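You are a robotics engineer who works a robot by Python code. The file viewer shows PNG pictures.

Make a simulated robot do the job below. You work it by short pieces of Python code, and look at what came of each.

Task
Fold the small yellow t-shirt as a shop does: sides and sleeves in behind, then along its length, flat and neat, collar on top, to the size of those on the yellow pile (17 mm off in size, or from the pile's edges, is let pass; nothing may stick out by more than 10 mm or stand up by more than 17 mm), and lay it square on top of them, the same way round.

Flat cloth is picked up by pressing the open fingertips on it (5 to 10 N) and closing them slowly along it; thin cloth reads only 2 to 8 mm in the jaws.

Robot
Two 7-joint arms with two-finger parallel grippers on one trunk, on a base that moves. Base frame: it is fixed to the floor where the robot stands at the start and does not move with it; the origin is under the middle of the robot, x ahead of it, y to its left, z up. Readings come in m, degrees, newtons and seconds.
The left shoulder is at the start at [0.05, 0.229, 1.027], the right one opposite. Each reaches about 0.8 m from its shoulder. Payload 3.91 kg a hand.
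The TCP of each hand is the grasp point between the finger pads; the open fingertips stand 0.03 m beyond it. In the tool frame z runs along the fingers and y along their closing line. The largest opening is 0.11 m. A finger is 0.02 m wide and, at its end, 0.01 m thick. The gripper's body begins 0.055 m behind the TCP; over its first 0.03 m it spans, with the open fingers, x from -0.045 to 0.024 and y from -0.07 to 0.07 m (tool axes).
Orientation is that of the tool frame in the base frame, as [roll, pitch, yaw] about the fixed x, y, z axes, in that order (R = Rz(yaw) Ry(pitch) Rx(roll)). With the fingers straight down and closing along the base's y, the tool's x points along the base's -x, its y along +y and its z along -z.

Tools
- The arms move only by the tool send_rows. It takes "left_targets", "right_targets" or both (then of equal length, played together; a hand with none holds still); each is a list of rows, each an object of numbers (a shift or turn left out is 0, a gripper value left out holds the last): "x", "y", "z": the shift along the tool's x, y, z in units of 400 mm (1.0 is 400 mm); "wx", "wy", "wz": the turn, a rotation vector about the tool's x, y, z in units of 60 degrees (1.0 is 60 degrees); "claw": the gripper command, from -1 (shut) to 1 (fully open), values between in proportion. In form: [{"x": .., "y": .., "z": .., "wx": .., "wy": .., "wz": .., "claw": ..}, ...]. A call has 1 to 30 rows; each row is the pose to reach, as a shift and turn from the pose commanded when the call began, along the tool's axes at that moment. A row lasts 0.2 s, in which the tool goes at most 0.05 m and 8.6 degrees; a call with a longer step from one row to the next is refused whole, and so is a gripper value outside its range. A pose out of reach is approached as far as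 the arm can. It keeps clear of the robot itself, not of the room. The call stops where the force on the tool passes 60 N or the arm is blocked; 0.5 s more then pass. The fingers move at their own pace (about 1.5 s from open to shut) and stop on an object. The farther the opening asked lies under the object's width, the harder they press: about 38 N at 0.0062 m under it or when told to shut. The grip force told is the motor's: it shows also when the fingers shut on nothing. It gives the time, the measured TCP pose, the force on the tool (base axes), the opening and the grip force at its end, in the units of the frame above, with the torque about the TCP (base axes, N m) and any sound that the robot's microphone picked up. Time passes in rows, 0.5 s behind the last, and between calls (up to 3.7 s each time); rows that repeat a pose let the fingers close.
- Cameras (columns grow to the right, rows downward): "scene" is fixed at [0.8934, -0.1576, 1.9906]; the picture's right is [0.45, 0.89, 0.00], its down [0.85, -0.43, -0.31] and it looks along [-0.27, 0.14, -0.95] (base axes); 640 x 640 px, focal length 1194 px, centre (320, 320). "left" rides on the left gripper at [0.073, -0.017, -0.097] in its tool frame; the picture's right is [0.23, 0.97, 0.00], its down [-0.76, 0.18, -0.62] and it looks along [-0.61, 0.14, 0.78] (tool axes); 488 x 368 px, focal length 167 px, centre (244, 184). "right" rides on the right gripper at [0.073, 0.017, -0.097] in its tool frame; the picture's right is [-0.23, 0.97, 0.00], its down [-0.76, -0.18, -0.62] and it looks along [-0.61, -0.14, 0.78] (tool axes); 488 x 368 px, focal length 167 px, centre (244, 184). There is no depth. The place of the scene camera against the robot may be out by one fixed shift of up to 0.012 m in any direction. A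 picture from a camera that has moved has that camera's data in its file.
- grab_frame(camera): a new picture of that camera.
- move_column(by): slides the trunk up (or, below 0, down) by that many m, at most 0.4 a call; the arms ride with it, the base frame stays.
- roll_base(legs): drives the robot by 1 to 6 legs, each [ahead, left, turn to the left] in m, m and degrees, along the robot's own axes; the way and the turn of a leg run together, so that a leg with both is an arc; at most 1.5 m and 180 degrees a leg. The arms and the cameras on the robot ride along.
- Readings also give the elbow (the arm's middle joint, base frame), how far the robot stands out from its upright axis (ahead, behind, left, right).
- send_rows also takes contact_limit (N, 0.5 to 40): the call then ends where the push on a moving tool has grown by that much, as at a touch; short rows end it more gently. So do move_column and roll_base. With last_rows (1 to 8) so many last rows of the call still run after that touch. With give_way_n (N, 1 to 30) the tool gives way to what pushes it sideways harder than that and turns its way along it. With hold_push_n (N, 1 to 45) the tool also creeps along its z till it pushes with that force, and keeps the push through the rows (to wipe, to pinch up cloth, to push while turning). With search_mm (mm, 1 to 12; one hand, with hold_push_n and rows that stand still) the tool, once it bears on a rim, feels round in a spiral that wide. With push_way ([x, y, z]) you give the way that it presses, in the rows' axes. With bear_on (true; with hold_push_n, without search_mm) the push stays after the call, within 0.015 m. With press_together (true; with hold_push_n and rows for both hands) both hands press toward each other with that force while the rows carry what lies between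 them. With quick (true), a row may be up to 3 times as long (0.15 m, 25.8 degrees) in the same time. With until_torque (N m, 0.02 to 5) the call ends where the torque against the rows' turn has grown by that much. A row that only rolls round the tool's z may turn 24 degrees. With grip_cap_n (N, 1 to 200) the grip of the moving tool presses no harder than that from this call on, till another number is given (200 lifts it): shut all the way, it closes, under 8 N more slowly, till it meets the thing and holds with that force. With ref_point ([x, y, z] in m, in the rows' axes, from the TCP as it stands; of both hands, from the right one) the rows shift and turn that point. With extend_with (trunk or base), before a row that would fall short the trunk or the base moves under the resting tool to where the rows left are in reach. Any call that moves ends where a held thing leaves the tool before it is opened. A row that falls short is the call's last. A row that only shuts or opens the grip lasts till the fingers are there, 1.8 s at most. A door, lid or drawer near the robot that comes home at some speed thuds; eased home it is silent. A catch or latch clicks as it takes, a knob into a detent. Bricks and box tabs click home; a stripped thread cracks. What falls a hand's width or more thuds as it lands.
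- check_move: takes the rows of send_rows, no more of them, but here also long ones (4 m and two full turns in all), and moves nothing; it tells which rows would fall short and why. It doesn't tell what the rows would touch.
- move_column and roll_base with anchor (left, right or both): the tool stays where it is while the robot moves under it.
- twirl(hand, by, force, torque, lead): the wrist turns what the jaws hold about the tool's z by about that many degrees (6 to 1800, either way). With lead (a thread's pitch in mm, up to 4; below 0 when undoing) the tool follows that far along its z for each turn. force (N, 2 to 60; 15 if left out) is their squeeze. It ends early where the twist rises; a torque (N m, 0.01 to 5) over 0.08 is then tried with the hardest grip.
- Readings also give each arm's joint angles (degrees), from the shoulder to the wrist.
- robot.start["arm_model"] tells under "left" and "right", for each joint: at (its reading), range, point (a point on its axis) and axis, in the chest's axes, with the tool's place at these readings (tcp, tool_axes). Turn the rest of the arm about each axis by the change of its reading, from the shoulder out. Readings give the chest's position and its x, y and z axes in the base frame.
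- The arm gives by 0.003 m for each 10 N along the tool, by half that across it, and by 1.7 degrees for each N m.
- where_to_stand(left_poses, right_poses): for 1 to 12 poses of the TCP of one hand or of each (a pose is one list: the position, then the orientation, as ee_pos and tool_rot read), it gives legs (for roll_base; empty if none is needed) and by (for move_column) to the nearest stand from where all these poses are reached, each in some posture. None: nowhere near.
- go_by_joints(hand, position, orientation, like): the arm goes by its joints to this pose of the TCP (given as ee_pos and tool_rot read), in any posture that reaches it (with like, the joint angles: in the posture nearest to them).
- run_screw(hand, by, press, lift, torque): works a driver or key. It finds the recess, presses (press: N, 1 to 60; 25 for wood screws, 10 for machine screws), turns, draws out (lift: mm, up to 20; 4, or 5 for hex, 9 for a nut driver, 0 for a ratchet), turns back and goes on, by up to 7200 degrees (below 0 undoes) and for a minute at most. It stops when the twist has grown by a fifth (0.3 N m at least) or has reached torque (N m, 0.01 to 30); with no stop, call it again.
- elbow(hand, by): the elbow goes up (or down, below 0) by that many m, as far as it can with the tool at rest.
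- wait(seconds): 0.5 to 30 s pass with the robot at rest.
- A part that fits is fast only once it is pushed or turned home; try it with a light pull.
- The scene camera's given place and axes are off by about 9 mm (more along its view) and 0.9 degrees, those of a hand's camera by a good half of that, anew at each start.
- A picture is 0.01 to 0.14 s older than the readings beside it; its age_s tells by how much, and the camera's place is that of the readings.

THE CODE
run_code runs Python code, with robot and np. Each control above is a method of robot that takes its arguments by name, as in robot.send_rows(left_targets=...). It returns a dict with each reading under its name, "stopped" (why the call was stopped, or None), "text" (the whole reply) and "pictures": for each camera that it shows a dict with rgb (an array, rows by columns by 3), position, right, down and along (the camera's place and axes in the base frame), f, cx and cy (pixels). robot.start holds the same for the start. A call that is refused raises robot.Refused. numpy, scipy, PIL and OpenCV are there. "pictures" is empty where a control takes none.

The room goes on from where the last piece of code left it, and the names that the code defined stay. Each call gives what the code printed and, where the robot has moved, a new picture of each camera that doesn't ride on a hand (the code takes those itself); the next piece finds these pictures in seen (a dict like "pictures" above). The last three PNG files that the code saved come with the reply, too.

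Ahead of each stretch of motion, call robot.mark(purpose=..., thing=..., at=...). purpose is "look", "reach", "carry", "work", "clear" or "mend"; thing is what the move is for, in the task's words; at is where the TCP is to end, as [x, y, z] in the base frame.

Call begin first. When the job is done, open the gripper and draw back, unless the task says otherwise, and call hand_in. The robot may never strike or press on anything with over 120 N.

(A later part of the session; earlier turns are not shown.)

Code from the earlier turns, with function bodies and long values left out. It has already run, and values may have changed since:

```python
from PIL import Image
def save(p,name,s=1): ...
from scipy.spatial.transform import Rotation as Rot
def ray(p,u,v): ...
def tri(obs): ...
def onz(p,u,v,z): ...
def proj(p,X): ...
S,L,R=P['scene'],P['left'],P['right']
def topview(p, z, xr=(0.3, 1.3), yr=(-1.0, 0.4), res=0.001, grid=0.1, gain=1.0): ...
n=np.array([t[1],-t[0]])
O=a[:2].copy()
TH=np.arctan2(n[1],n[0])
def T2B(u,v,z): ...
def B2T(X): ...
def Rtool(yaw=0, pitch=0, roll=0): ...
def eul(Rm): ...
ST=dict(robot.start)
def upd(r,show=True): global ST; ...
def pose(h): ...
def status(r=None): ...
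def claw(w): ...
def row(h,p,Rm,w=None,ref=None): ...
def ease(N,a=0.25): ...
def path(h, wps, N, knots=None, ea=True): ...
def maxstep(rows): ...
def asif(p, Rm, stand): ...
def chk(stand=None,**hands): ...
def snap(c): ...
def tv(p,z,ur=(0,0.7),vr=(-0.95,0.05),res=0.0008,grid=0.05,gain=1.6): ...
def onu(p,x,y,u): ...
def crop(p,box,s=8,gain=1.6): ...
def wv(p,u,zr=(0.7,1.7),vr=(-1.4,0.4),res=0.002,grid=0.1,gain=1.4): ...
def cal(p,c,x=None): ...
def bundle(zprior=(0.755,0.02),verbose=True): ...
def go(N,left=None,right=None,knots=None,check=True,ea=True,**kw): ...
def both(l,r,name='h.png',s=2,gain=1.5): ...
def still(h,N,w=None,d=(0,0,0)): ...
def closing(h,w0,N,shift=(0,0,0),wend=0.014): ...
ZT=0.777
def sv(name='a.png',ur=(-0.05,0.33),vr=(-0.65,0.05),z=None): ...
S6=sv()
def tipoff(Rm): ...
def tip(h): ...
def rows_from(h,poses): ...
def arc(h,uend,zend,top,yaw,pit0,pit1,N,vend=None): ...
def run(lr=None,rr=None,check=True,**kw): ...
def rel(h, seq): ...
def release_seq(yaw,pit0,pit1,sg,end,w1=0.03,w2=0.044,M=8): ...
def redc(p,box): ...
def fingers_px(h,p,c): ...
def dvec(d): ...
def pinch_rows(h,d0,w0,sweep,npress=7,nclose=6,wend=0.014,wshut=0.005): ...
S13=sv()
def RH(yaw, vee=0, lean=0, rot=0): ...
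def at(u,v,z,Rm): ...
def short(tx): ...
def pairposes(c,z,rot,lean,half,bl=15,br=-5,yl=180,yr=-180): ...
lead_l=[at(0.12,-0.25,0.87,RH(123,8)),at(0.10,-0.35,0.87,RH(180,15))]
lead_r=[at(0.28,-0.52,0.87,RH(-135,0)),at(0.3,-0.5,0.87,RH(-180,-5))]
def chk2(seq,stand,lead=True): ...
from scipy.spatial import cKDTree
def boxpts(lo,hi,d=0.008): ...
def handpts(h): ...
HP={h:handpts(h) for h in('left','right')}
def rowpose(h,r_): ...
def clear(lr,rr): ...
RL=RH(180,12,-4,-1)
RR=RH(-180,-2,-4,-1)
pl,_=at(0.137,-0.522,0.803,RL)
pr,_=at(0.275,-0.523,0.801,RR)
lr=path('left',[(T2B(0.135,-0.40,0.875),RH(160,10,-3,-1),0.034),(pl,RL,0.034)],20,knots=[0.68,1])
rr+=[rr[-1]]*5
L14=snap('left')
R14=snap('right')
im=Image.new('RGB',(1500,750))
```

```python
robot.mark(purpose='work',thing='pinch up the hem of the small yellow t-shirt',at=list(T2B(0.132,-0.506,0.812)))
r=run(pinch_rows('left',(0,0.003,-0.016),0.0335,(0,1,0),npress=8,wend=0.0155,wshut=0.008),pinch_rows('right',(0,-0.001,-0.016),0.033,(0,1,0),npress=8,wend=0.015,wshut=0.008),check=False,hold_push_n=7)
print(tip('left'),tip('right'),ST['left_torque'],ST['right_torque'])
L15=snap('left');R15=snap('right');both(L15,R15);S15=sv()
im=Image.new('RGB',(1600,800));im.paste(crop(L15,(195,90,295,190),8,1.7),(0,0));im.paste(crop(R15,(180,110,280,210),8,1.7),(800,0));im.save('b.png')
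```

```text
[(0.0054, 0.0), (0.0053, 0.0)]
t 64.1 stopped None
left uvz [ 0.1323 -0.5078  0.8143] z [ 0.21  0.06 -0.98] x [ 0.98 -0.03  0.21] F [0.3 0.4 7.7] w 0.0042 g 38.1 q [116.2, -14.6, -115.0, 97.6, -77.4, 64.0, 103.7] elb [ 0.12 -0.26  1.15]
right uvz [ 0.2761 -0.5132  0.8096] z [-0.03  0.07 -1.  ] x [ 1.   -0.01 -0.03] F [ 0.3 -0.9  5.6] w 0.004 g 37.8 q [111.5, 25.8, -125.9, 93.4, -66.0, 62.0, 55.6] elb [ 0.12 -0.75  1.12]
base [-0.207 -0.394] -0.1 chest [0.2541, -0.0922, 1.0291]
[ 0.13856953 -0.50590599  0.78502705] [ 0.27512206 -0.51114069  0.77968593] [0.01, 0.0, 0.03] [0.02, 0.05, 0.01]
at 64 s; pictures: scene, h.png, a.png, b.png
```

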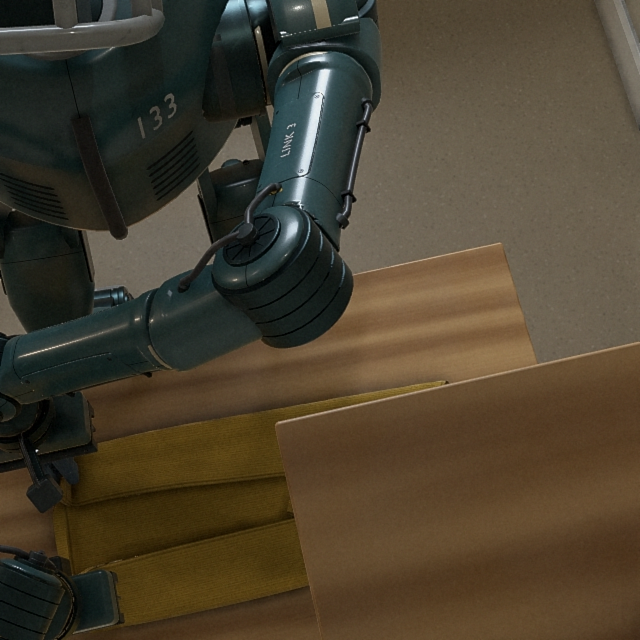

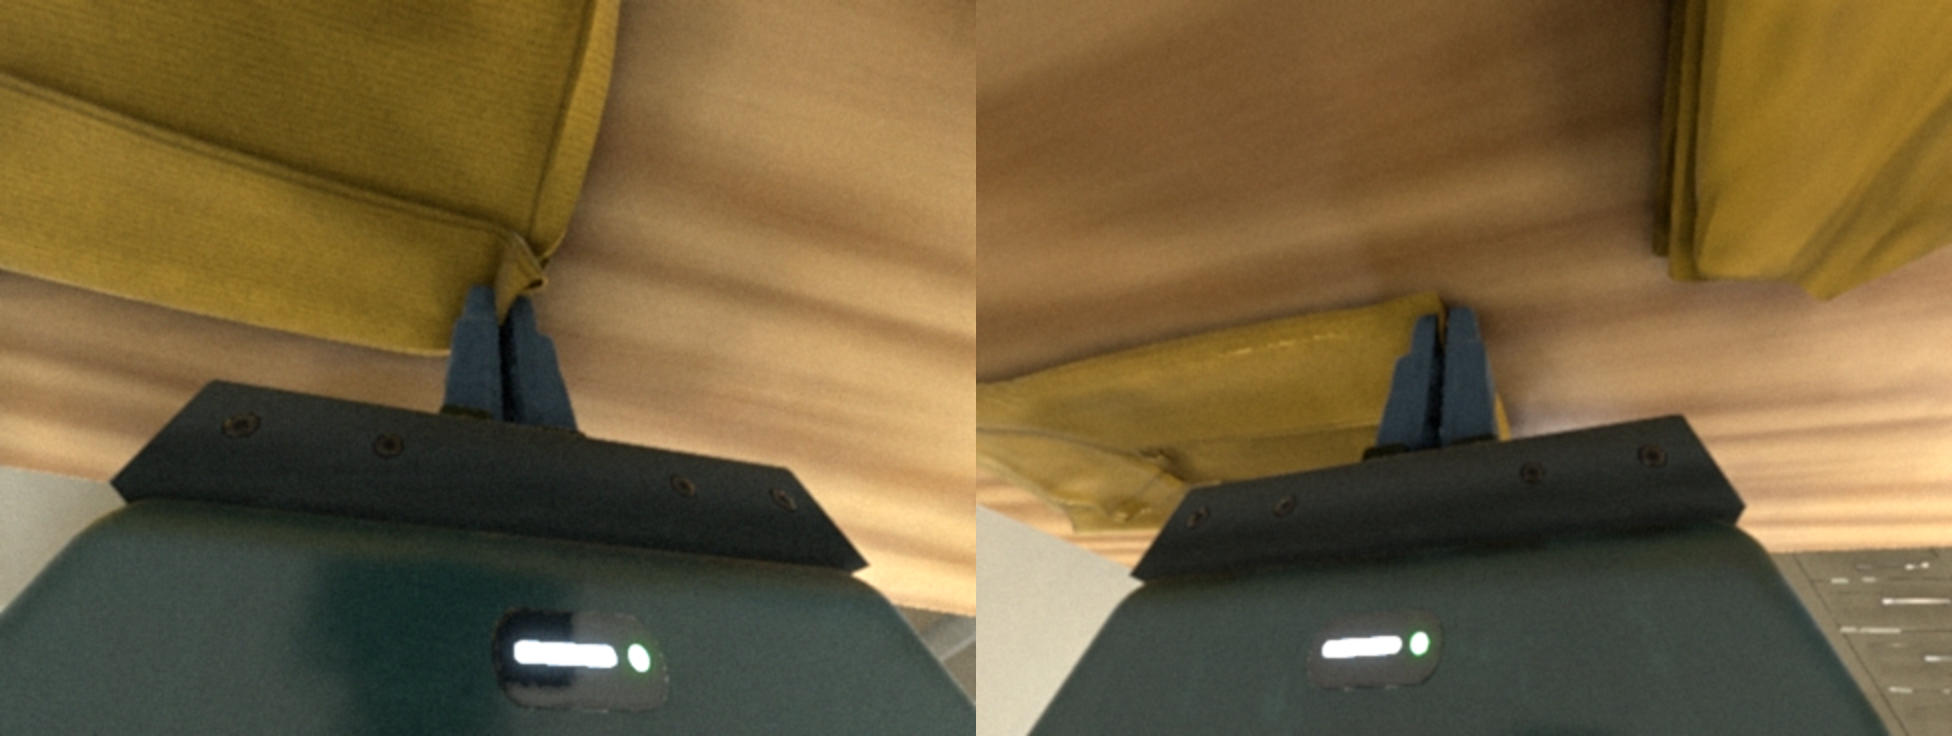

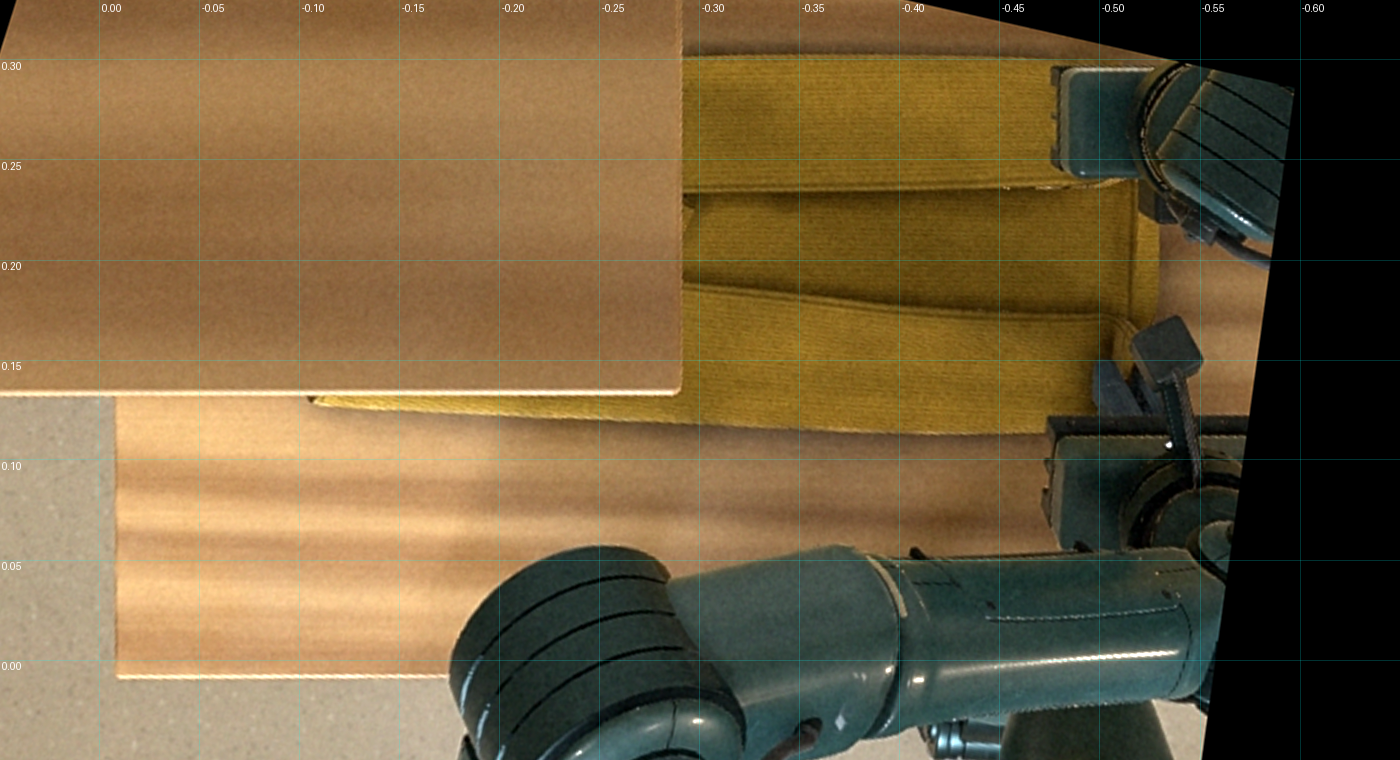

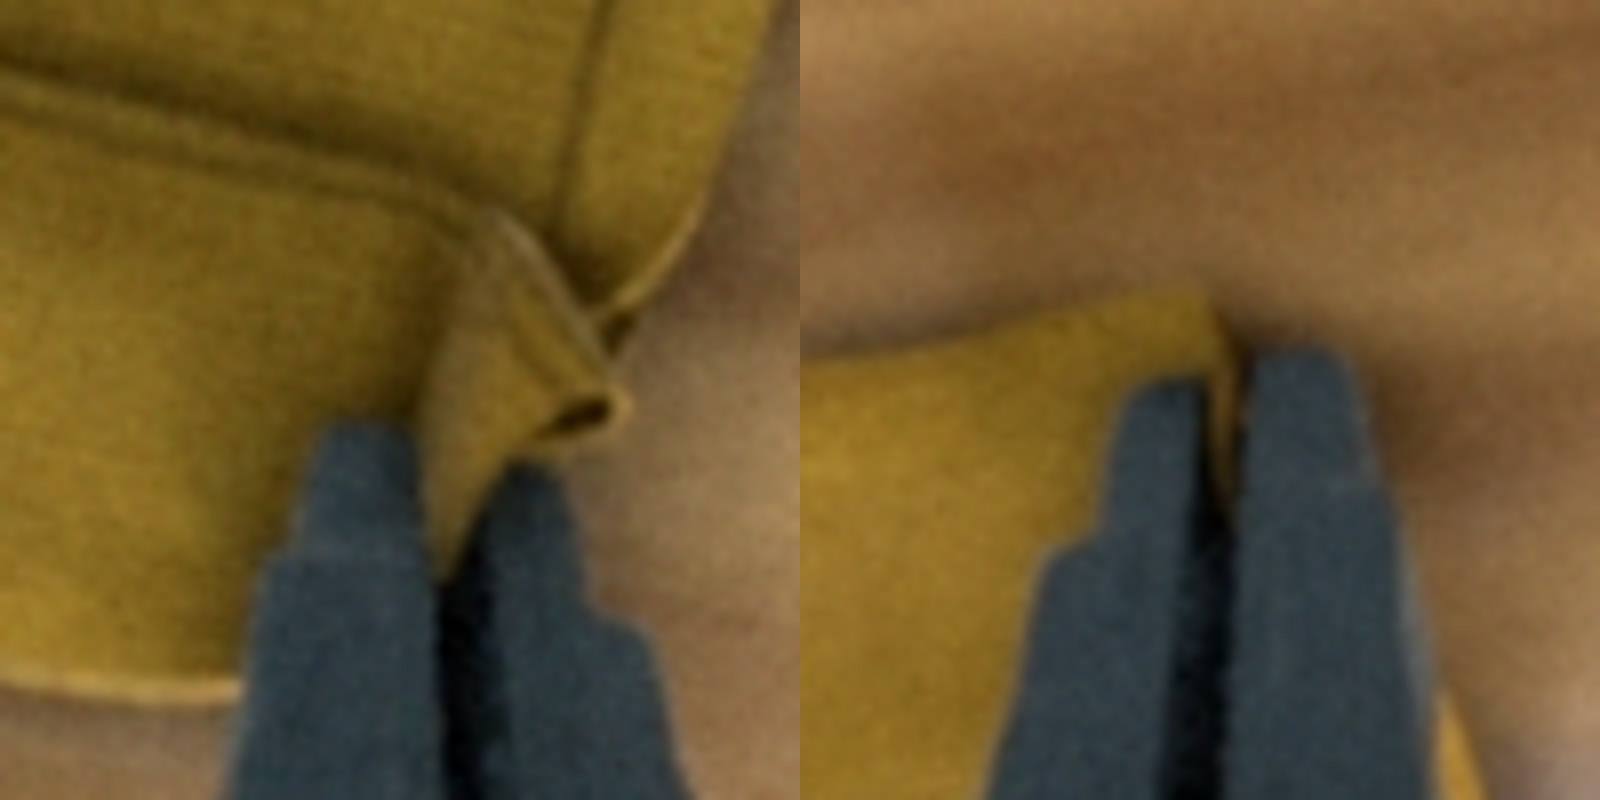

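```python
def tipwp(h,pts,yaw,vee,rot=-1,w=0):
    out=[]
    for u,v,z,lean in pts:
        Rm=RH(yaw,vee,lean,rot);out.append((*at(u,v,z,Rm),w))
    return out
kn=[0.22,0.6,1]
lr=path('left',tipwp('left',[(0.138,-0.512,0.835,-4),(0.137,-0.548,0.92,-2),(0.136,-0.59,0.99,0)],180,12),16,kn)
rr=path('right',tipwp('right',[(0.2755,-0.517,0.832,-4),(0.2745,-0.553,0.917,-2),(0.2735,-0.595,0.987,0)],-180,-2),16,kn)
print(clear(lr,rr))
robot.mark(purpose='work',thing='fold the small yellow t-shirt along its length',at=list(T2B(0.13,-0.59,1.02)))
r=run(lr,rr)
print(tip('left'),tip('right'))
L16=snap('left');R16=snap('right');both(L16,R16);S16=sv()
im=Image.new('RGB',(1500,1000))
im.paste(tv(cal(L16,'left'),ZT+0.005,ur=(0.05,0.38),vr=(-0.85,-0.1),res=0.00066),(0,0))
im.paste(tv(cal(R16,'right'),ZT+0.005,ur=(0.05,0.38),vr=(-0.85,-0.1),res=0.00066),(0,500));im.save('b.png')
```

```text
hands apart 0.017, top under shelf 1.136
[(0.0191, 0.4), (0.0191, 0.4)]
t 67.8 stopped None
left uvz [ 0.1292 -0.5892  1.0166] z [ 0.2  -0.   -0.98] x [ 0.98 -0.02  0.2 ] F [ 0.2  0.5 -0.2] w 0.0038 g 38.3 q [129.3, -19.7, -93.7, 71.7, -61.3, 86.3, 88.4] elb [ 0.07 -0.29  1.21]
right uvz [ 0.2749 -0.595   1.0143] z [-0.04 -0.   -1.  ] x [ 1.   -0.02 -0.04] F [ 0.3  0.2 -0.6] w 0.004 g 37.6 q [131.4, 35.0, -119.4, 87.1, -55.7, 91.0, 44.3] elb [ 0.05 -0.79  1.2 ]
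base [-0.207 -0.394] -0.1 chest [0.2546, -0.0926, 1.0288]
[ 0.13529535 -0.58925153  0.98723416] [ 0.27381059 -0.59500127  0.98432019]
at 68 s; pictures: scene, h.png, a.png, b.png
```

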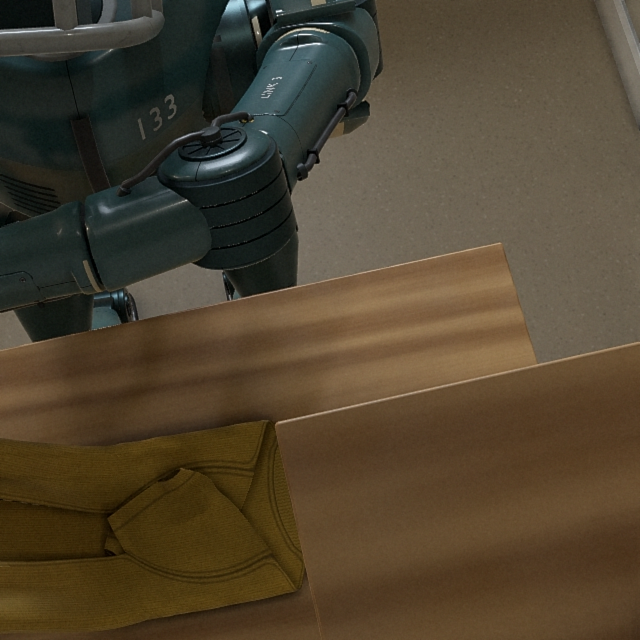

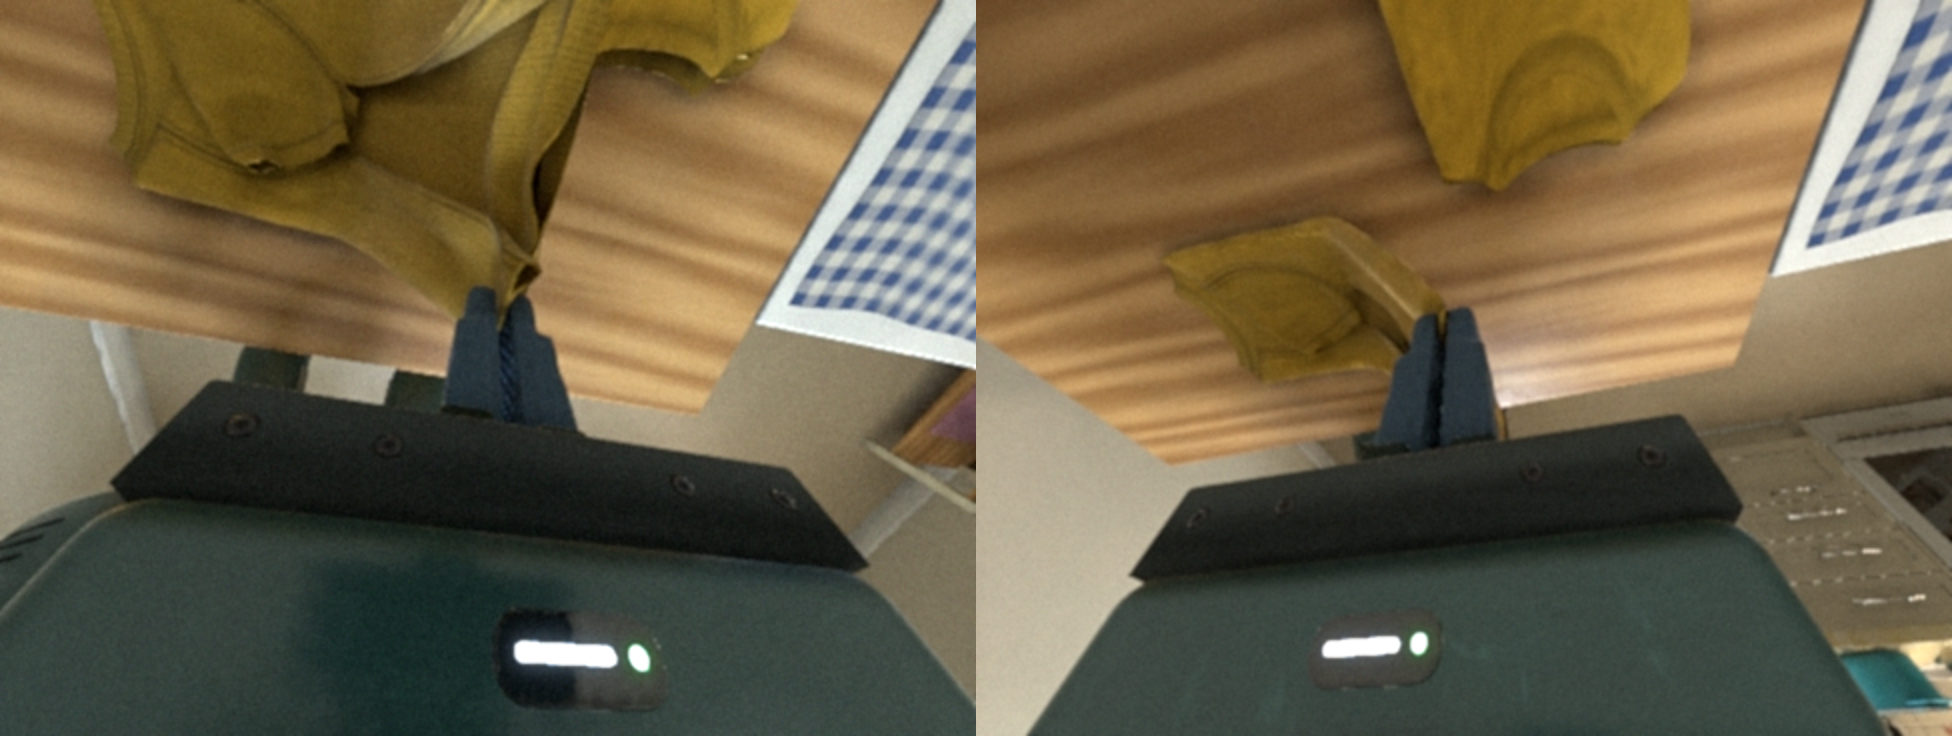

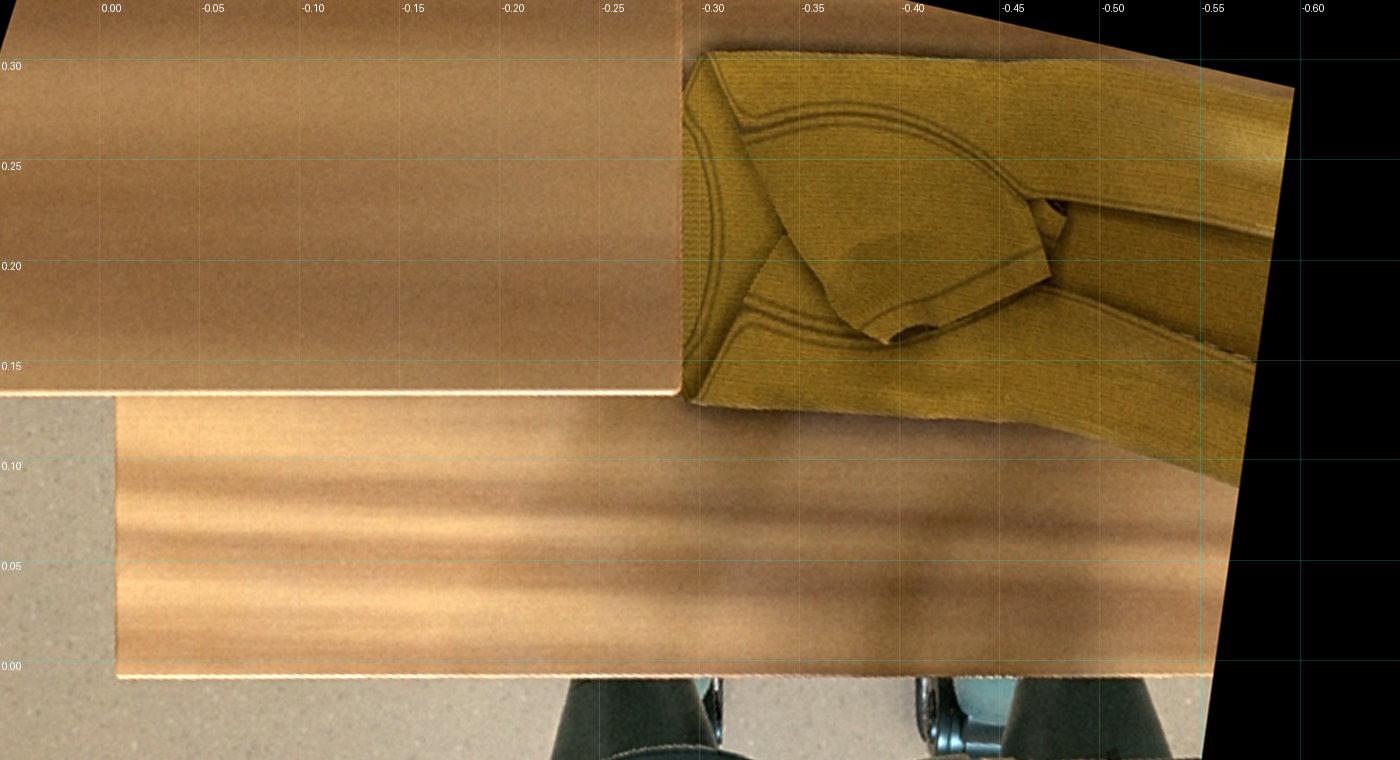

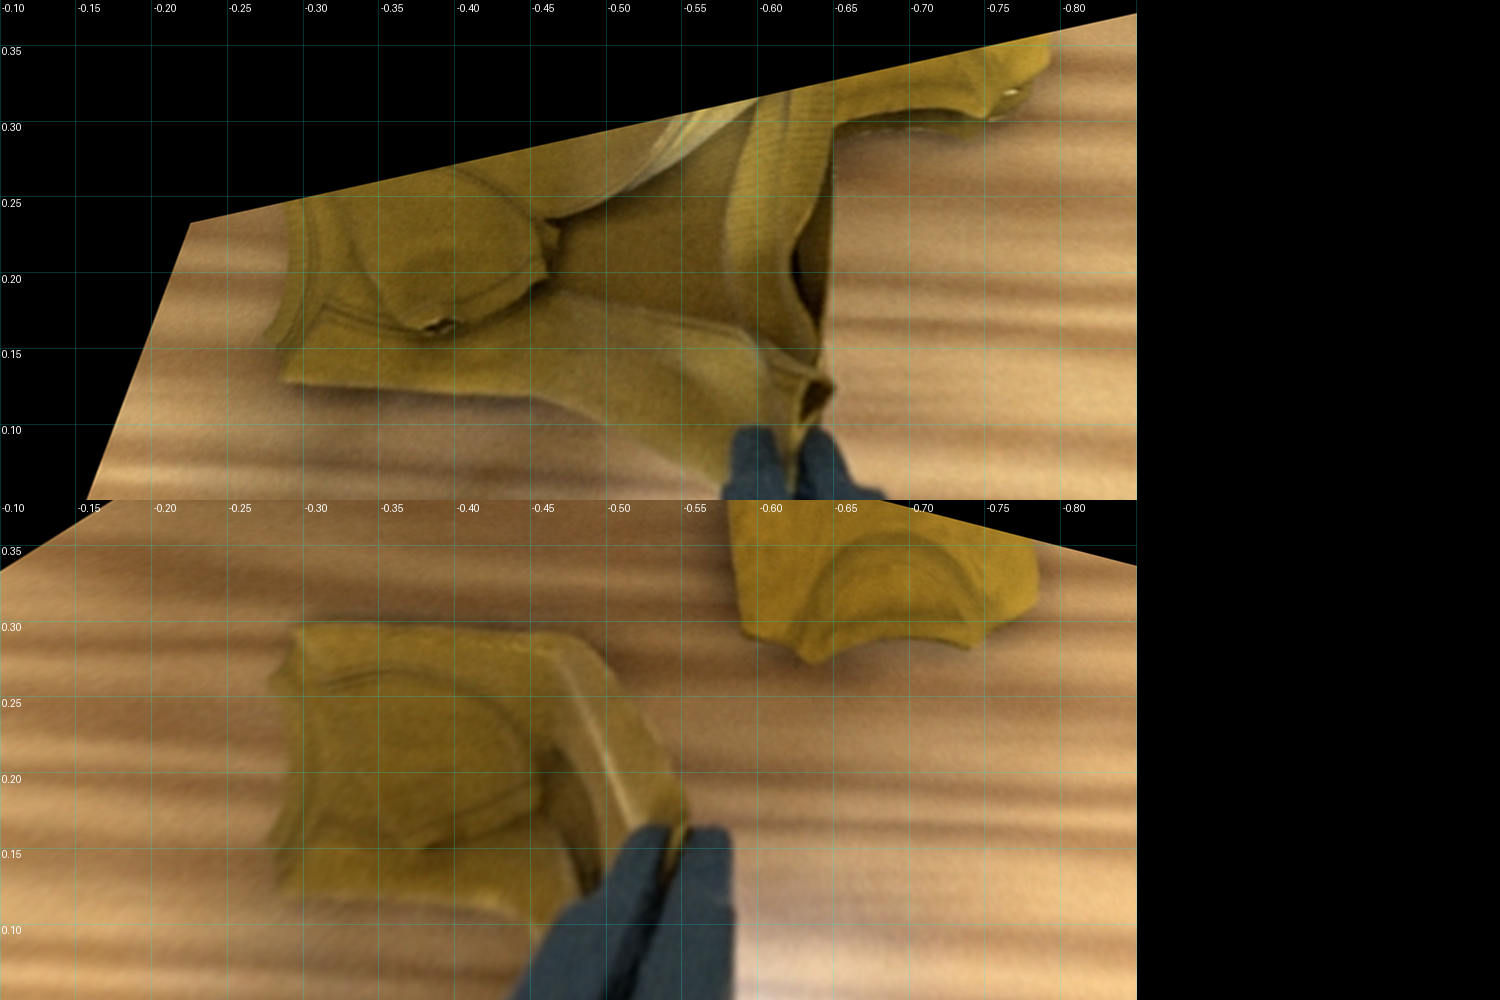

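```python
kn=[0.26,0.52,0.78,1]
lr=path('left',tipwp('left',[(0.139,-0.515,0.972,2),(0.143,-0.435,0.935,8),(0.1465,-0.368,0.870,15),(0.1485,-0.328,0.801,20)],180,13,rot=-2),22,kn)
rr=path('right',tipwp('right',[(0.276,-0.519,0.969,2),(0.280,-0.439,0.932,8),(0.283,-0.371,0.867,15),(0.285,-0.331,0.798,20)],-180,-2,rot=-2),22,kn)
print(clear(lr,rr))
robot.mark(purpose='work',thing='fold the small yellow t-shirt along its length',at=list(T2B(0.142,-0.318,0.828)))
r=run(lr,rr)
print(tip('left'),tip('right'))
L17=snap('left');R17=snap('right');both(L17,R17);S17=sv()
im=Image.new('RGB',(1500,750))
im.paste(tv(cal(L17,'left'),ZT+0.008,ur=(0.07,0.37),vr=(-0.55,-0.25),res=0.0004,grid=0.02),(0,0))
im.paste(tv(cal(R17,'right'),ZT+0.008,ur=(0.07,0.37),vr=(-0.55,-0.25),res=0.0004,grid=0.02),(750,0));im.save('b.png')
```

```text
hands apart 0.019, top under shelf 1.133
[(0.0211, 1.49), (0.0213, 1.49)]
t 72.9 stopped None
left uvz [ 0.1427 -0.3178  0.8274] z [ 0.22 -0.34 -0.92] x [0.98 0.05 0.21] F [0.1 0.4 0.6] w 0.0038 g 38.5 q [110.7, 41.8, -118.1, 135.0, -104.5, 50.0, 97.8] elb [0.08 0.03 1.11]
right uvz [ 0.2865 -0.3204  0.8263] z [-0.05 -0.34 -0.94] x [ 1.   -0.05 -0.04] F [ 0.2 -0.1  0.3] w 0.0038 g 38.0 q [100.6, -21.5, -120.2, 43.5, -65.5, 93.6, 60.9] elb [ 0.13 -0.49  1.07]
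base [-0.207 -0.394] -0.1 chest [0.2546, -0.0925, 1.029]
[ 0.1492119  -0.32797572  0.79992698] [ 0.28495962 -0.33055363  0.79812815]
at 73 s; pictures: scene, h.png, a.png, b.png
```

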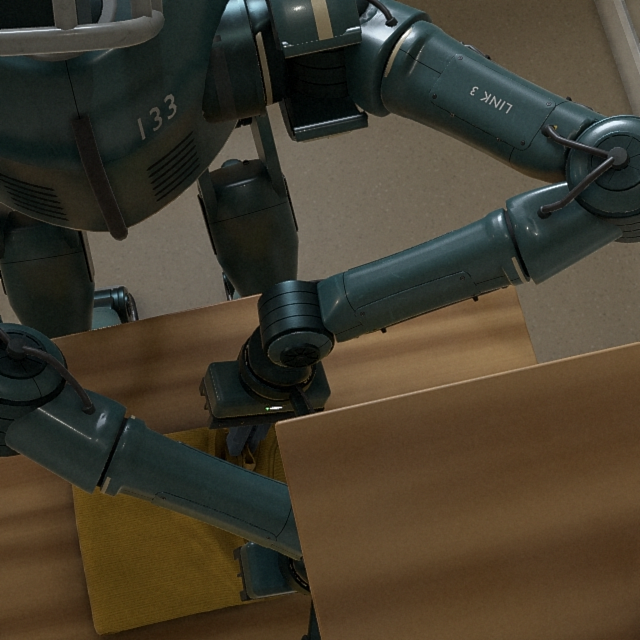

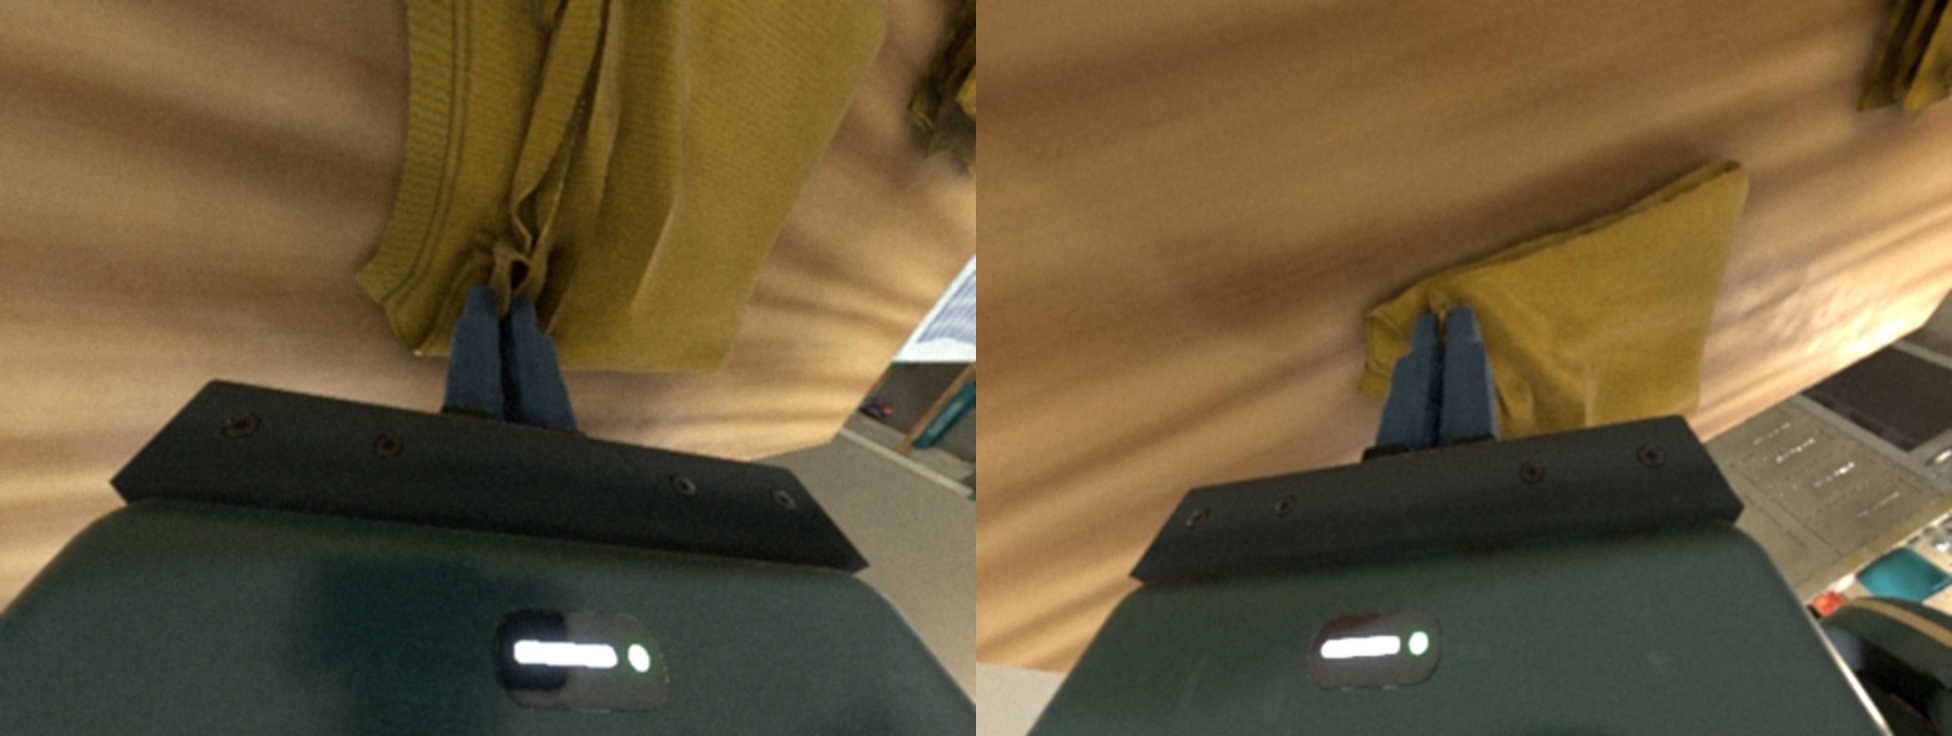

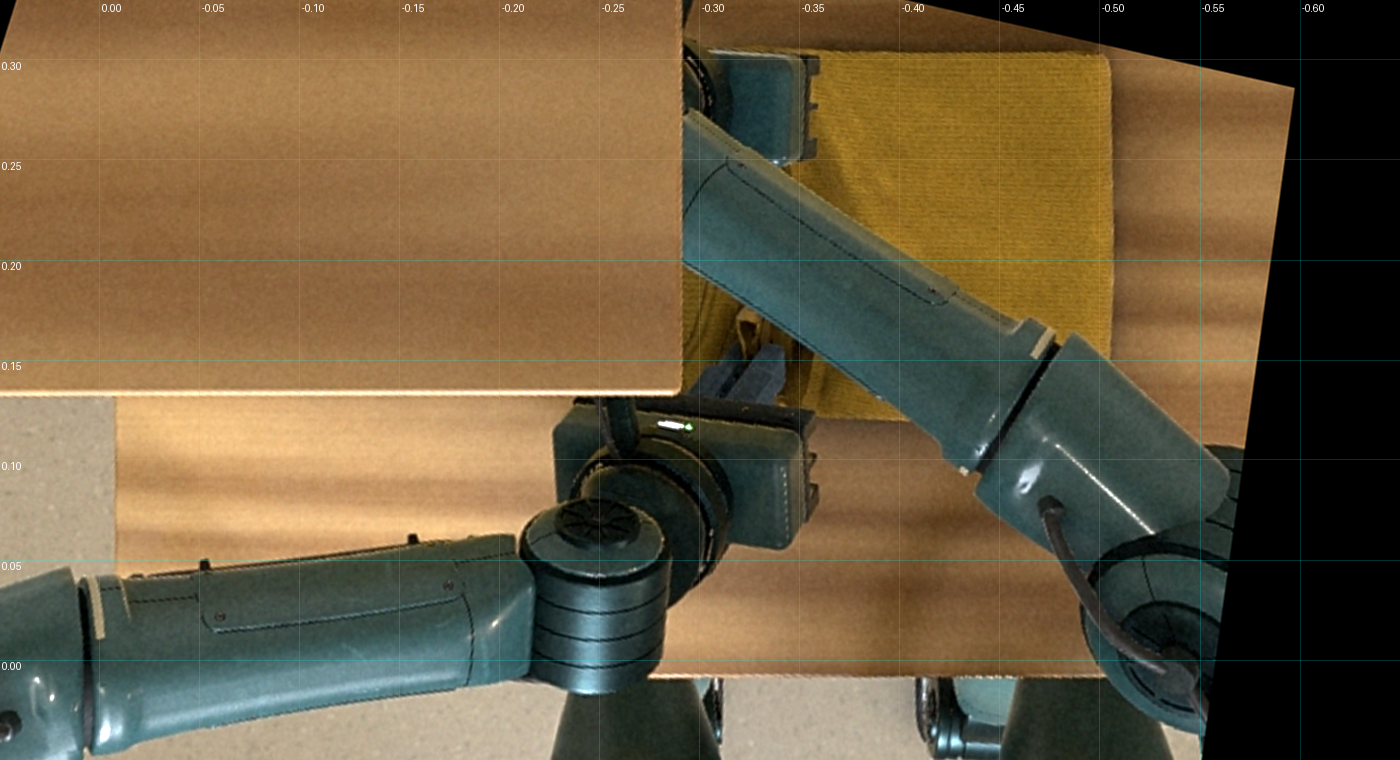

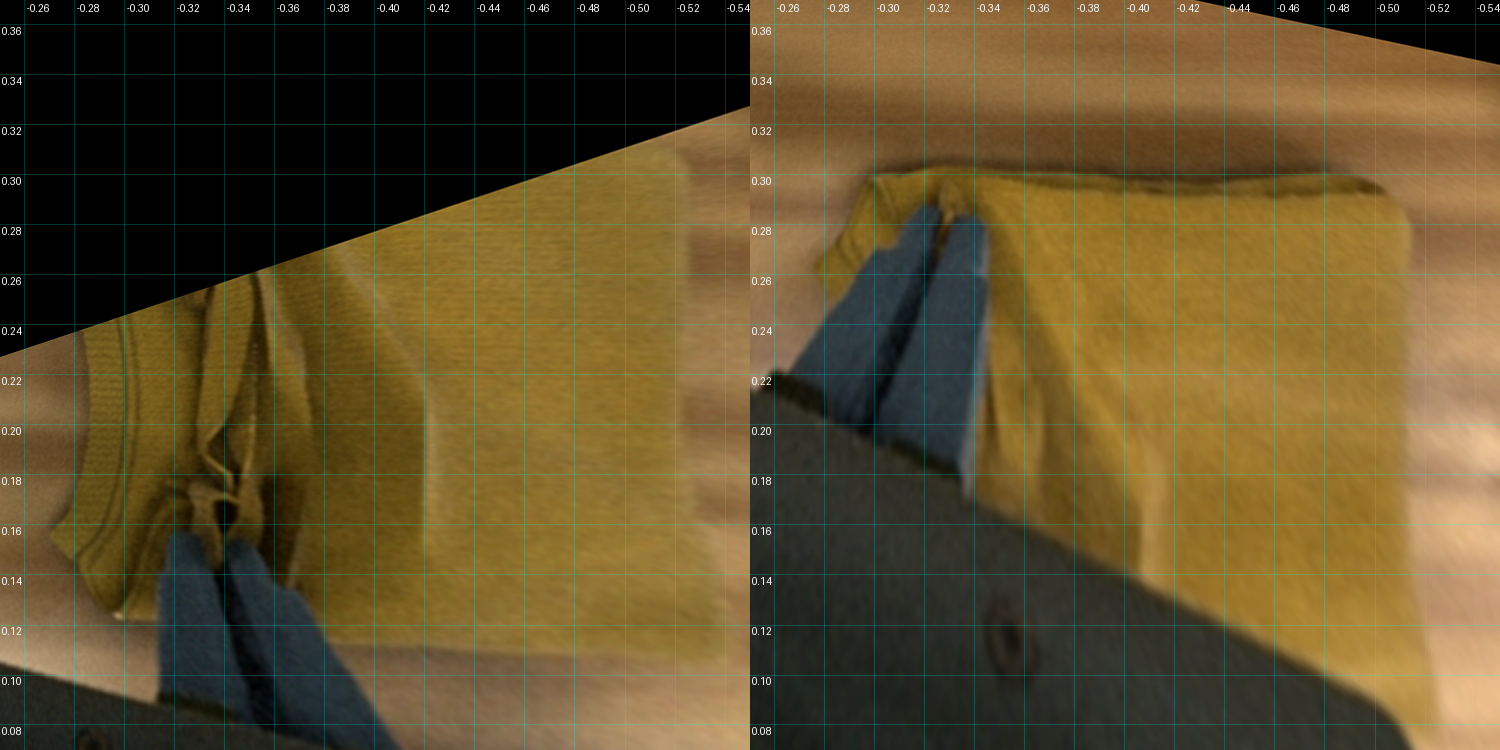

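```python
def tiprows(h,pts,yaw,vee,rot):
    return [row(h,*at(u,v,z,RH(yaw,vee,lean,rot)),w) for u,v,z,lean,w in pts]
seq=[(0,0.000,20,0.016),(0.001,0.001,18,0.026),(0.004,0.001,15,0.034),(0.010,-0.001,12,0.036),(0.018,-0.002,10,0.036),(0.027,-0.002,8,0.036),(0.036,-0.001,6,0.036),(0.042,0.004,5,0.037),(0.042,0.014,5,0.038),(0.036,0.024,6,0.038),(0.028,0.030,7,0.038)]
lr=tiprows('left',[(0.149,-0.328+a,0.800+b,l,w) for a,b,l,w in seq],180,13,-2)
rr=tiprows('right',[(0.285,-0.3305+a,0.798+b,l,w) for a,b,l,w in seq],-180,-2,-2)
print(clear(lr,rr))
robot.mark(purpose='clear',thing='hem of the small yellow t-shirt',at=list(T2B(0.142,-0.296,0.859)))
r=run(lr,rr)
print(tip('left'),tip('right'))
def look(zz=ZT+0.008,ur=(0.07,0.37),vr=(-0.55,-0.25)):
    l=snap('left');r_=snap('right');both(l,r_);s=sv()
    im=Image.new('RGB',(1500,750))
    im.paste(tv(cal(l,'left'),zz,ur=ur,vr=vr,res=0.0004,grid=0.02),(0,0))
    im.paste(tv(cal(r_,'right'),zz,ur=ur,vr=vr,res=0.0004,grid=0.02),(750,0));im.save('b.png');return l,r_,s
L18,R18,S18=look()
```

```text
hands apart 0.020, top under shelf 0.991
[(0.0114, 3.0), (0.0114, 3.0)]
t 75.9 stopped None
left uvz [ 0.1424 -0.2968  0.8587] z [ 0.22 -0.13 -0.97] x [ 0.98 -0.01  0.22] F [0.3 0.6 0.2] w 0.0366 g 0.1 q [119.6, 37.6, -117.1, 134.0, -92.2, 61.3, 93.5] elb [0.07 0.01 1.15]
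right uvz [ 0.2864 -0.2986  0.858 ] z [-0.04 -0.12 -0.99] x [ 1.   -0.05 -0.04] F [ 0.4  0.1 -0.6] w 0.0368 g 0.0 q [104.5, -15.1, -113.1, 51.3, -63.1, 86.2, 63.4] elb [ 0.13 -0.53  1.09]
base [-0.207 -0.394] -0.1 chest [0.2545, -0.0924, 1.0289]
[ 0.14888799 -0.30078547  0.82969105] [ 0.28512597 -0.3022196   0.82824556]
at 76 s; pictures: scene, h.png, a.png, b.png
```

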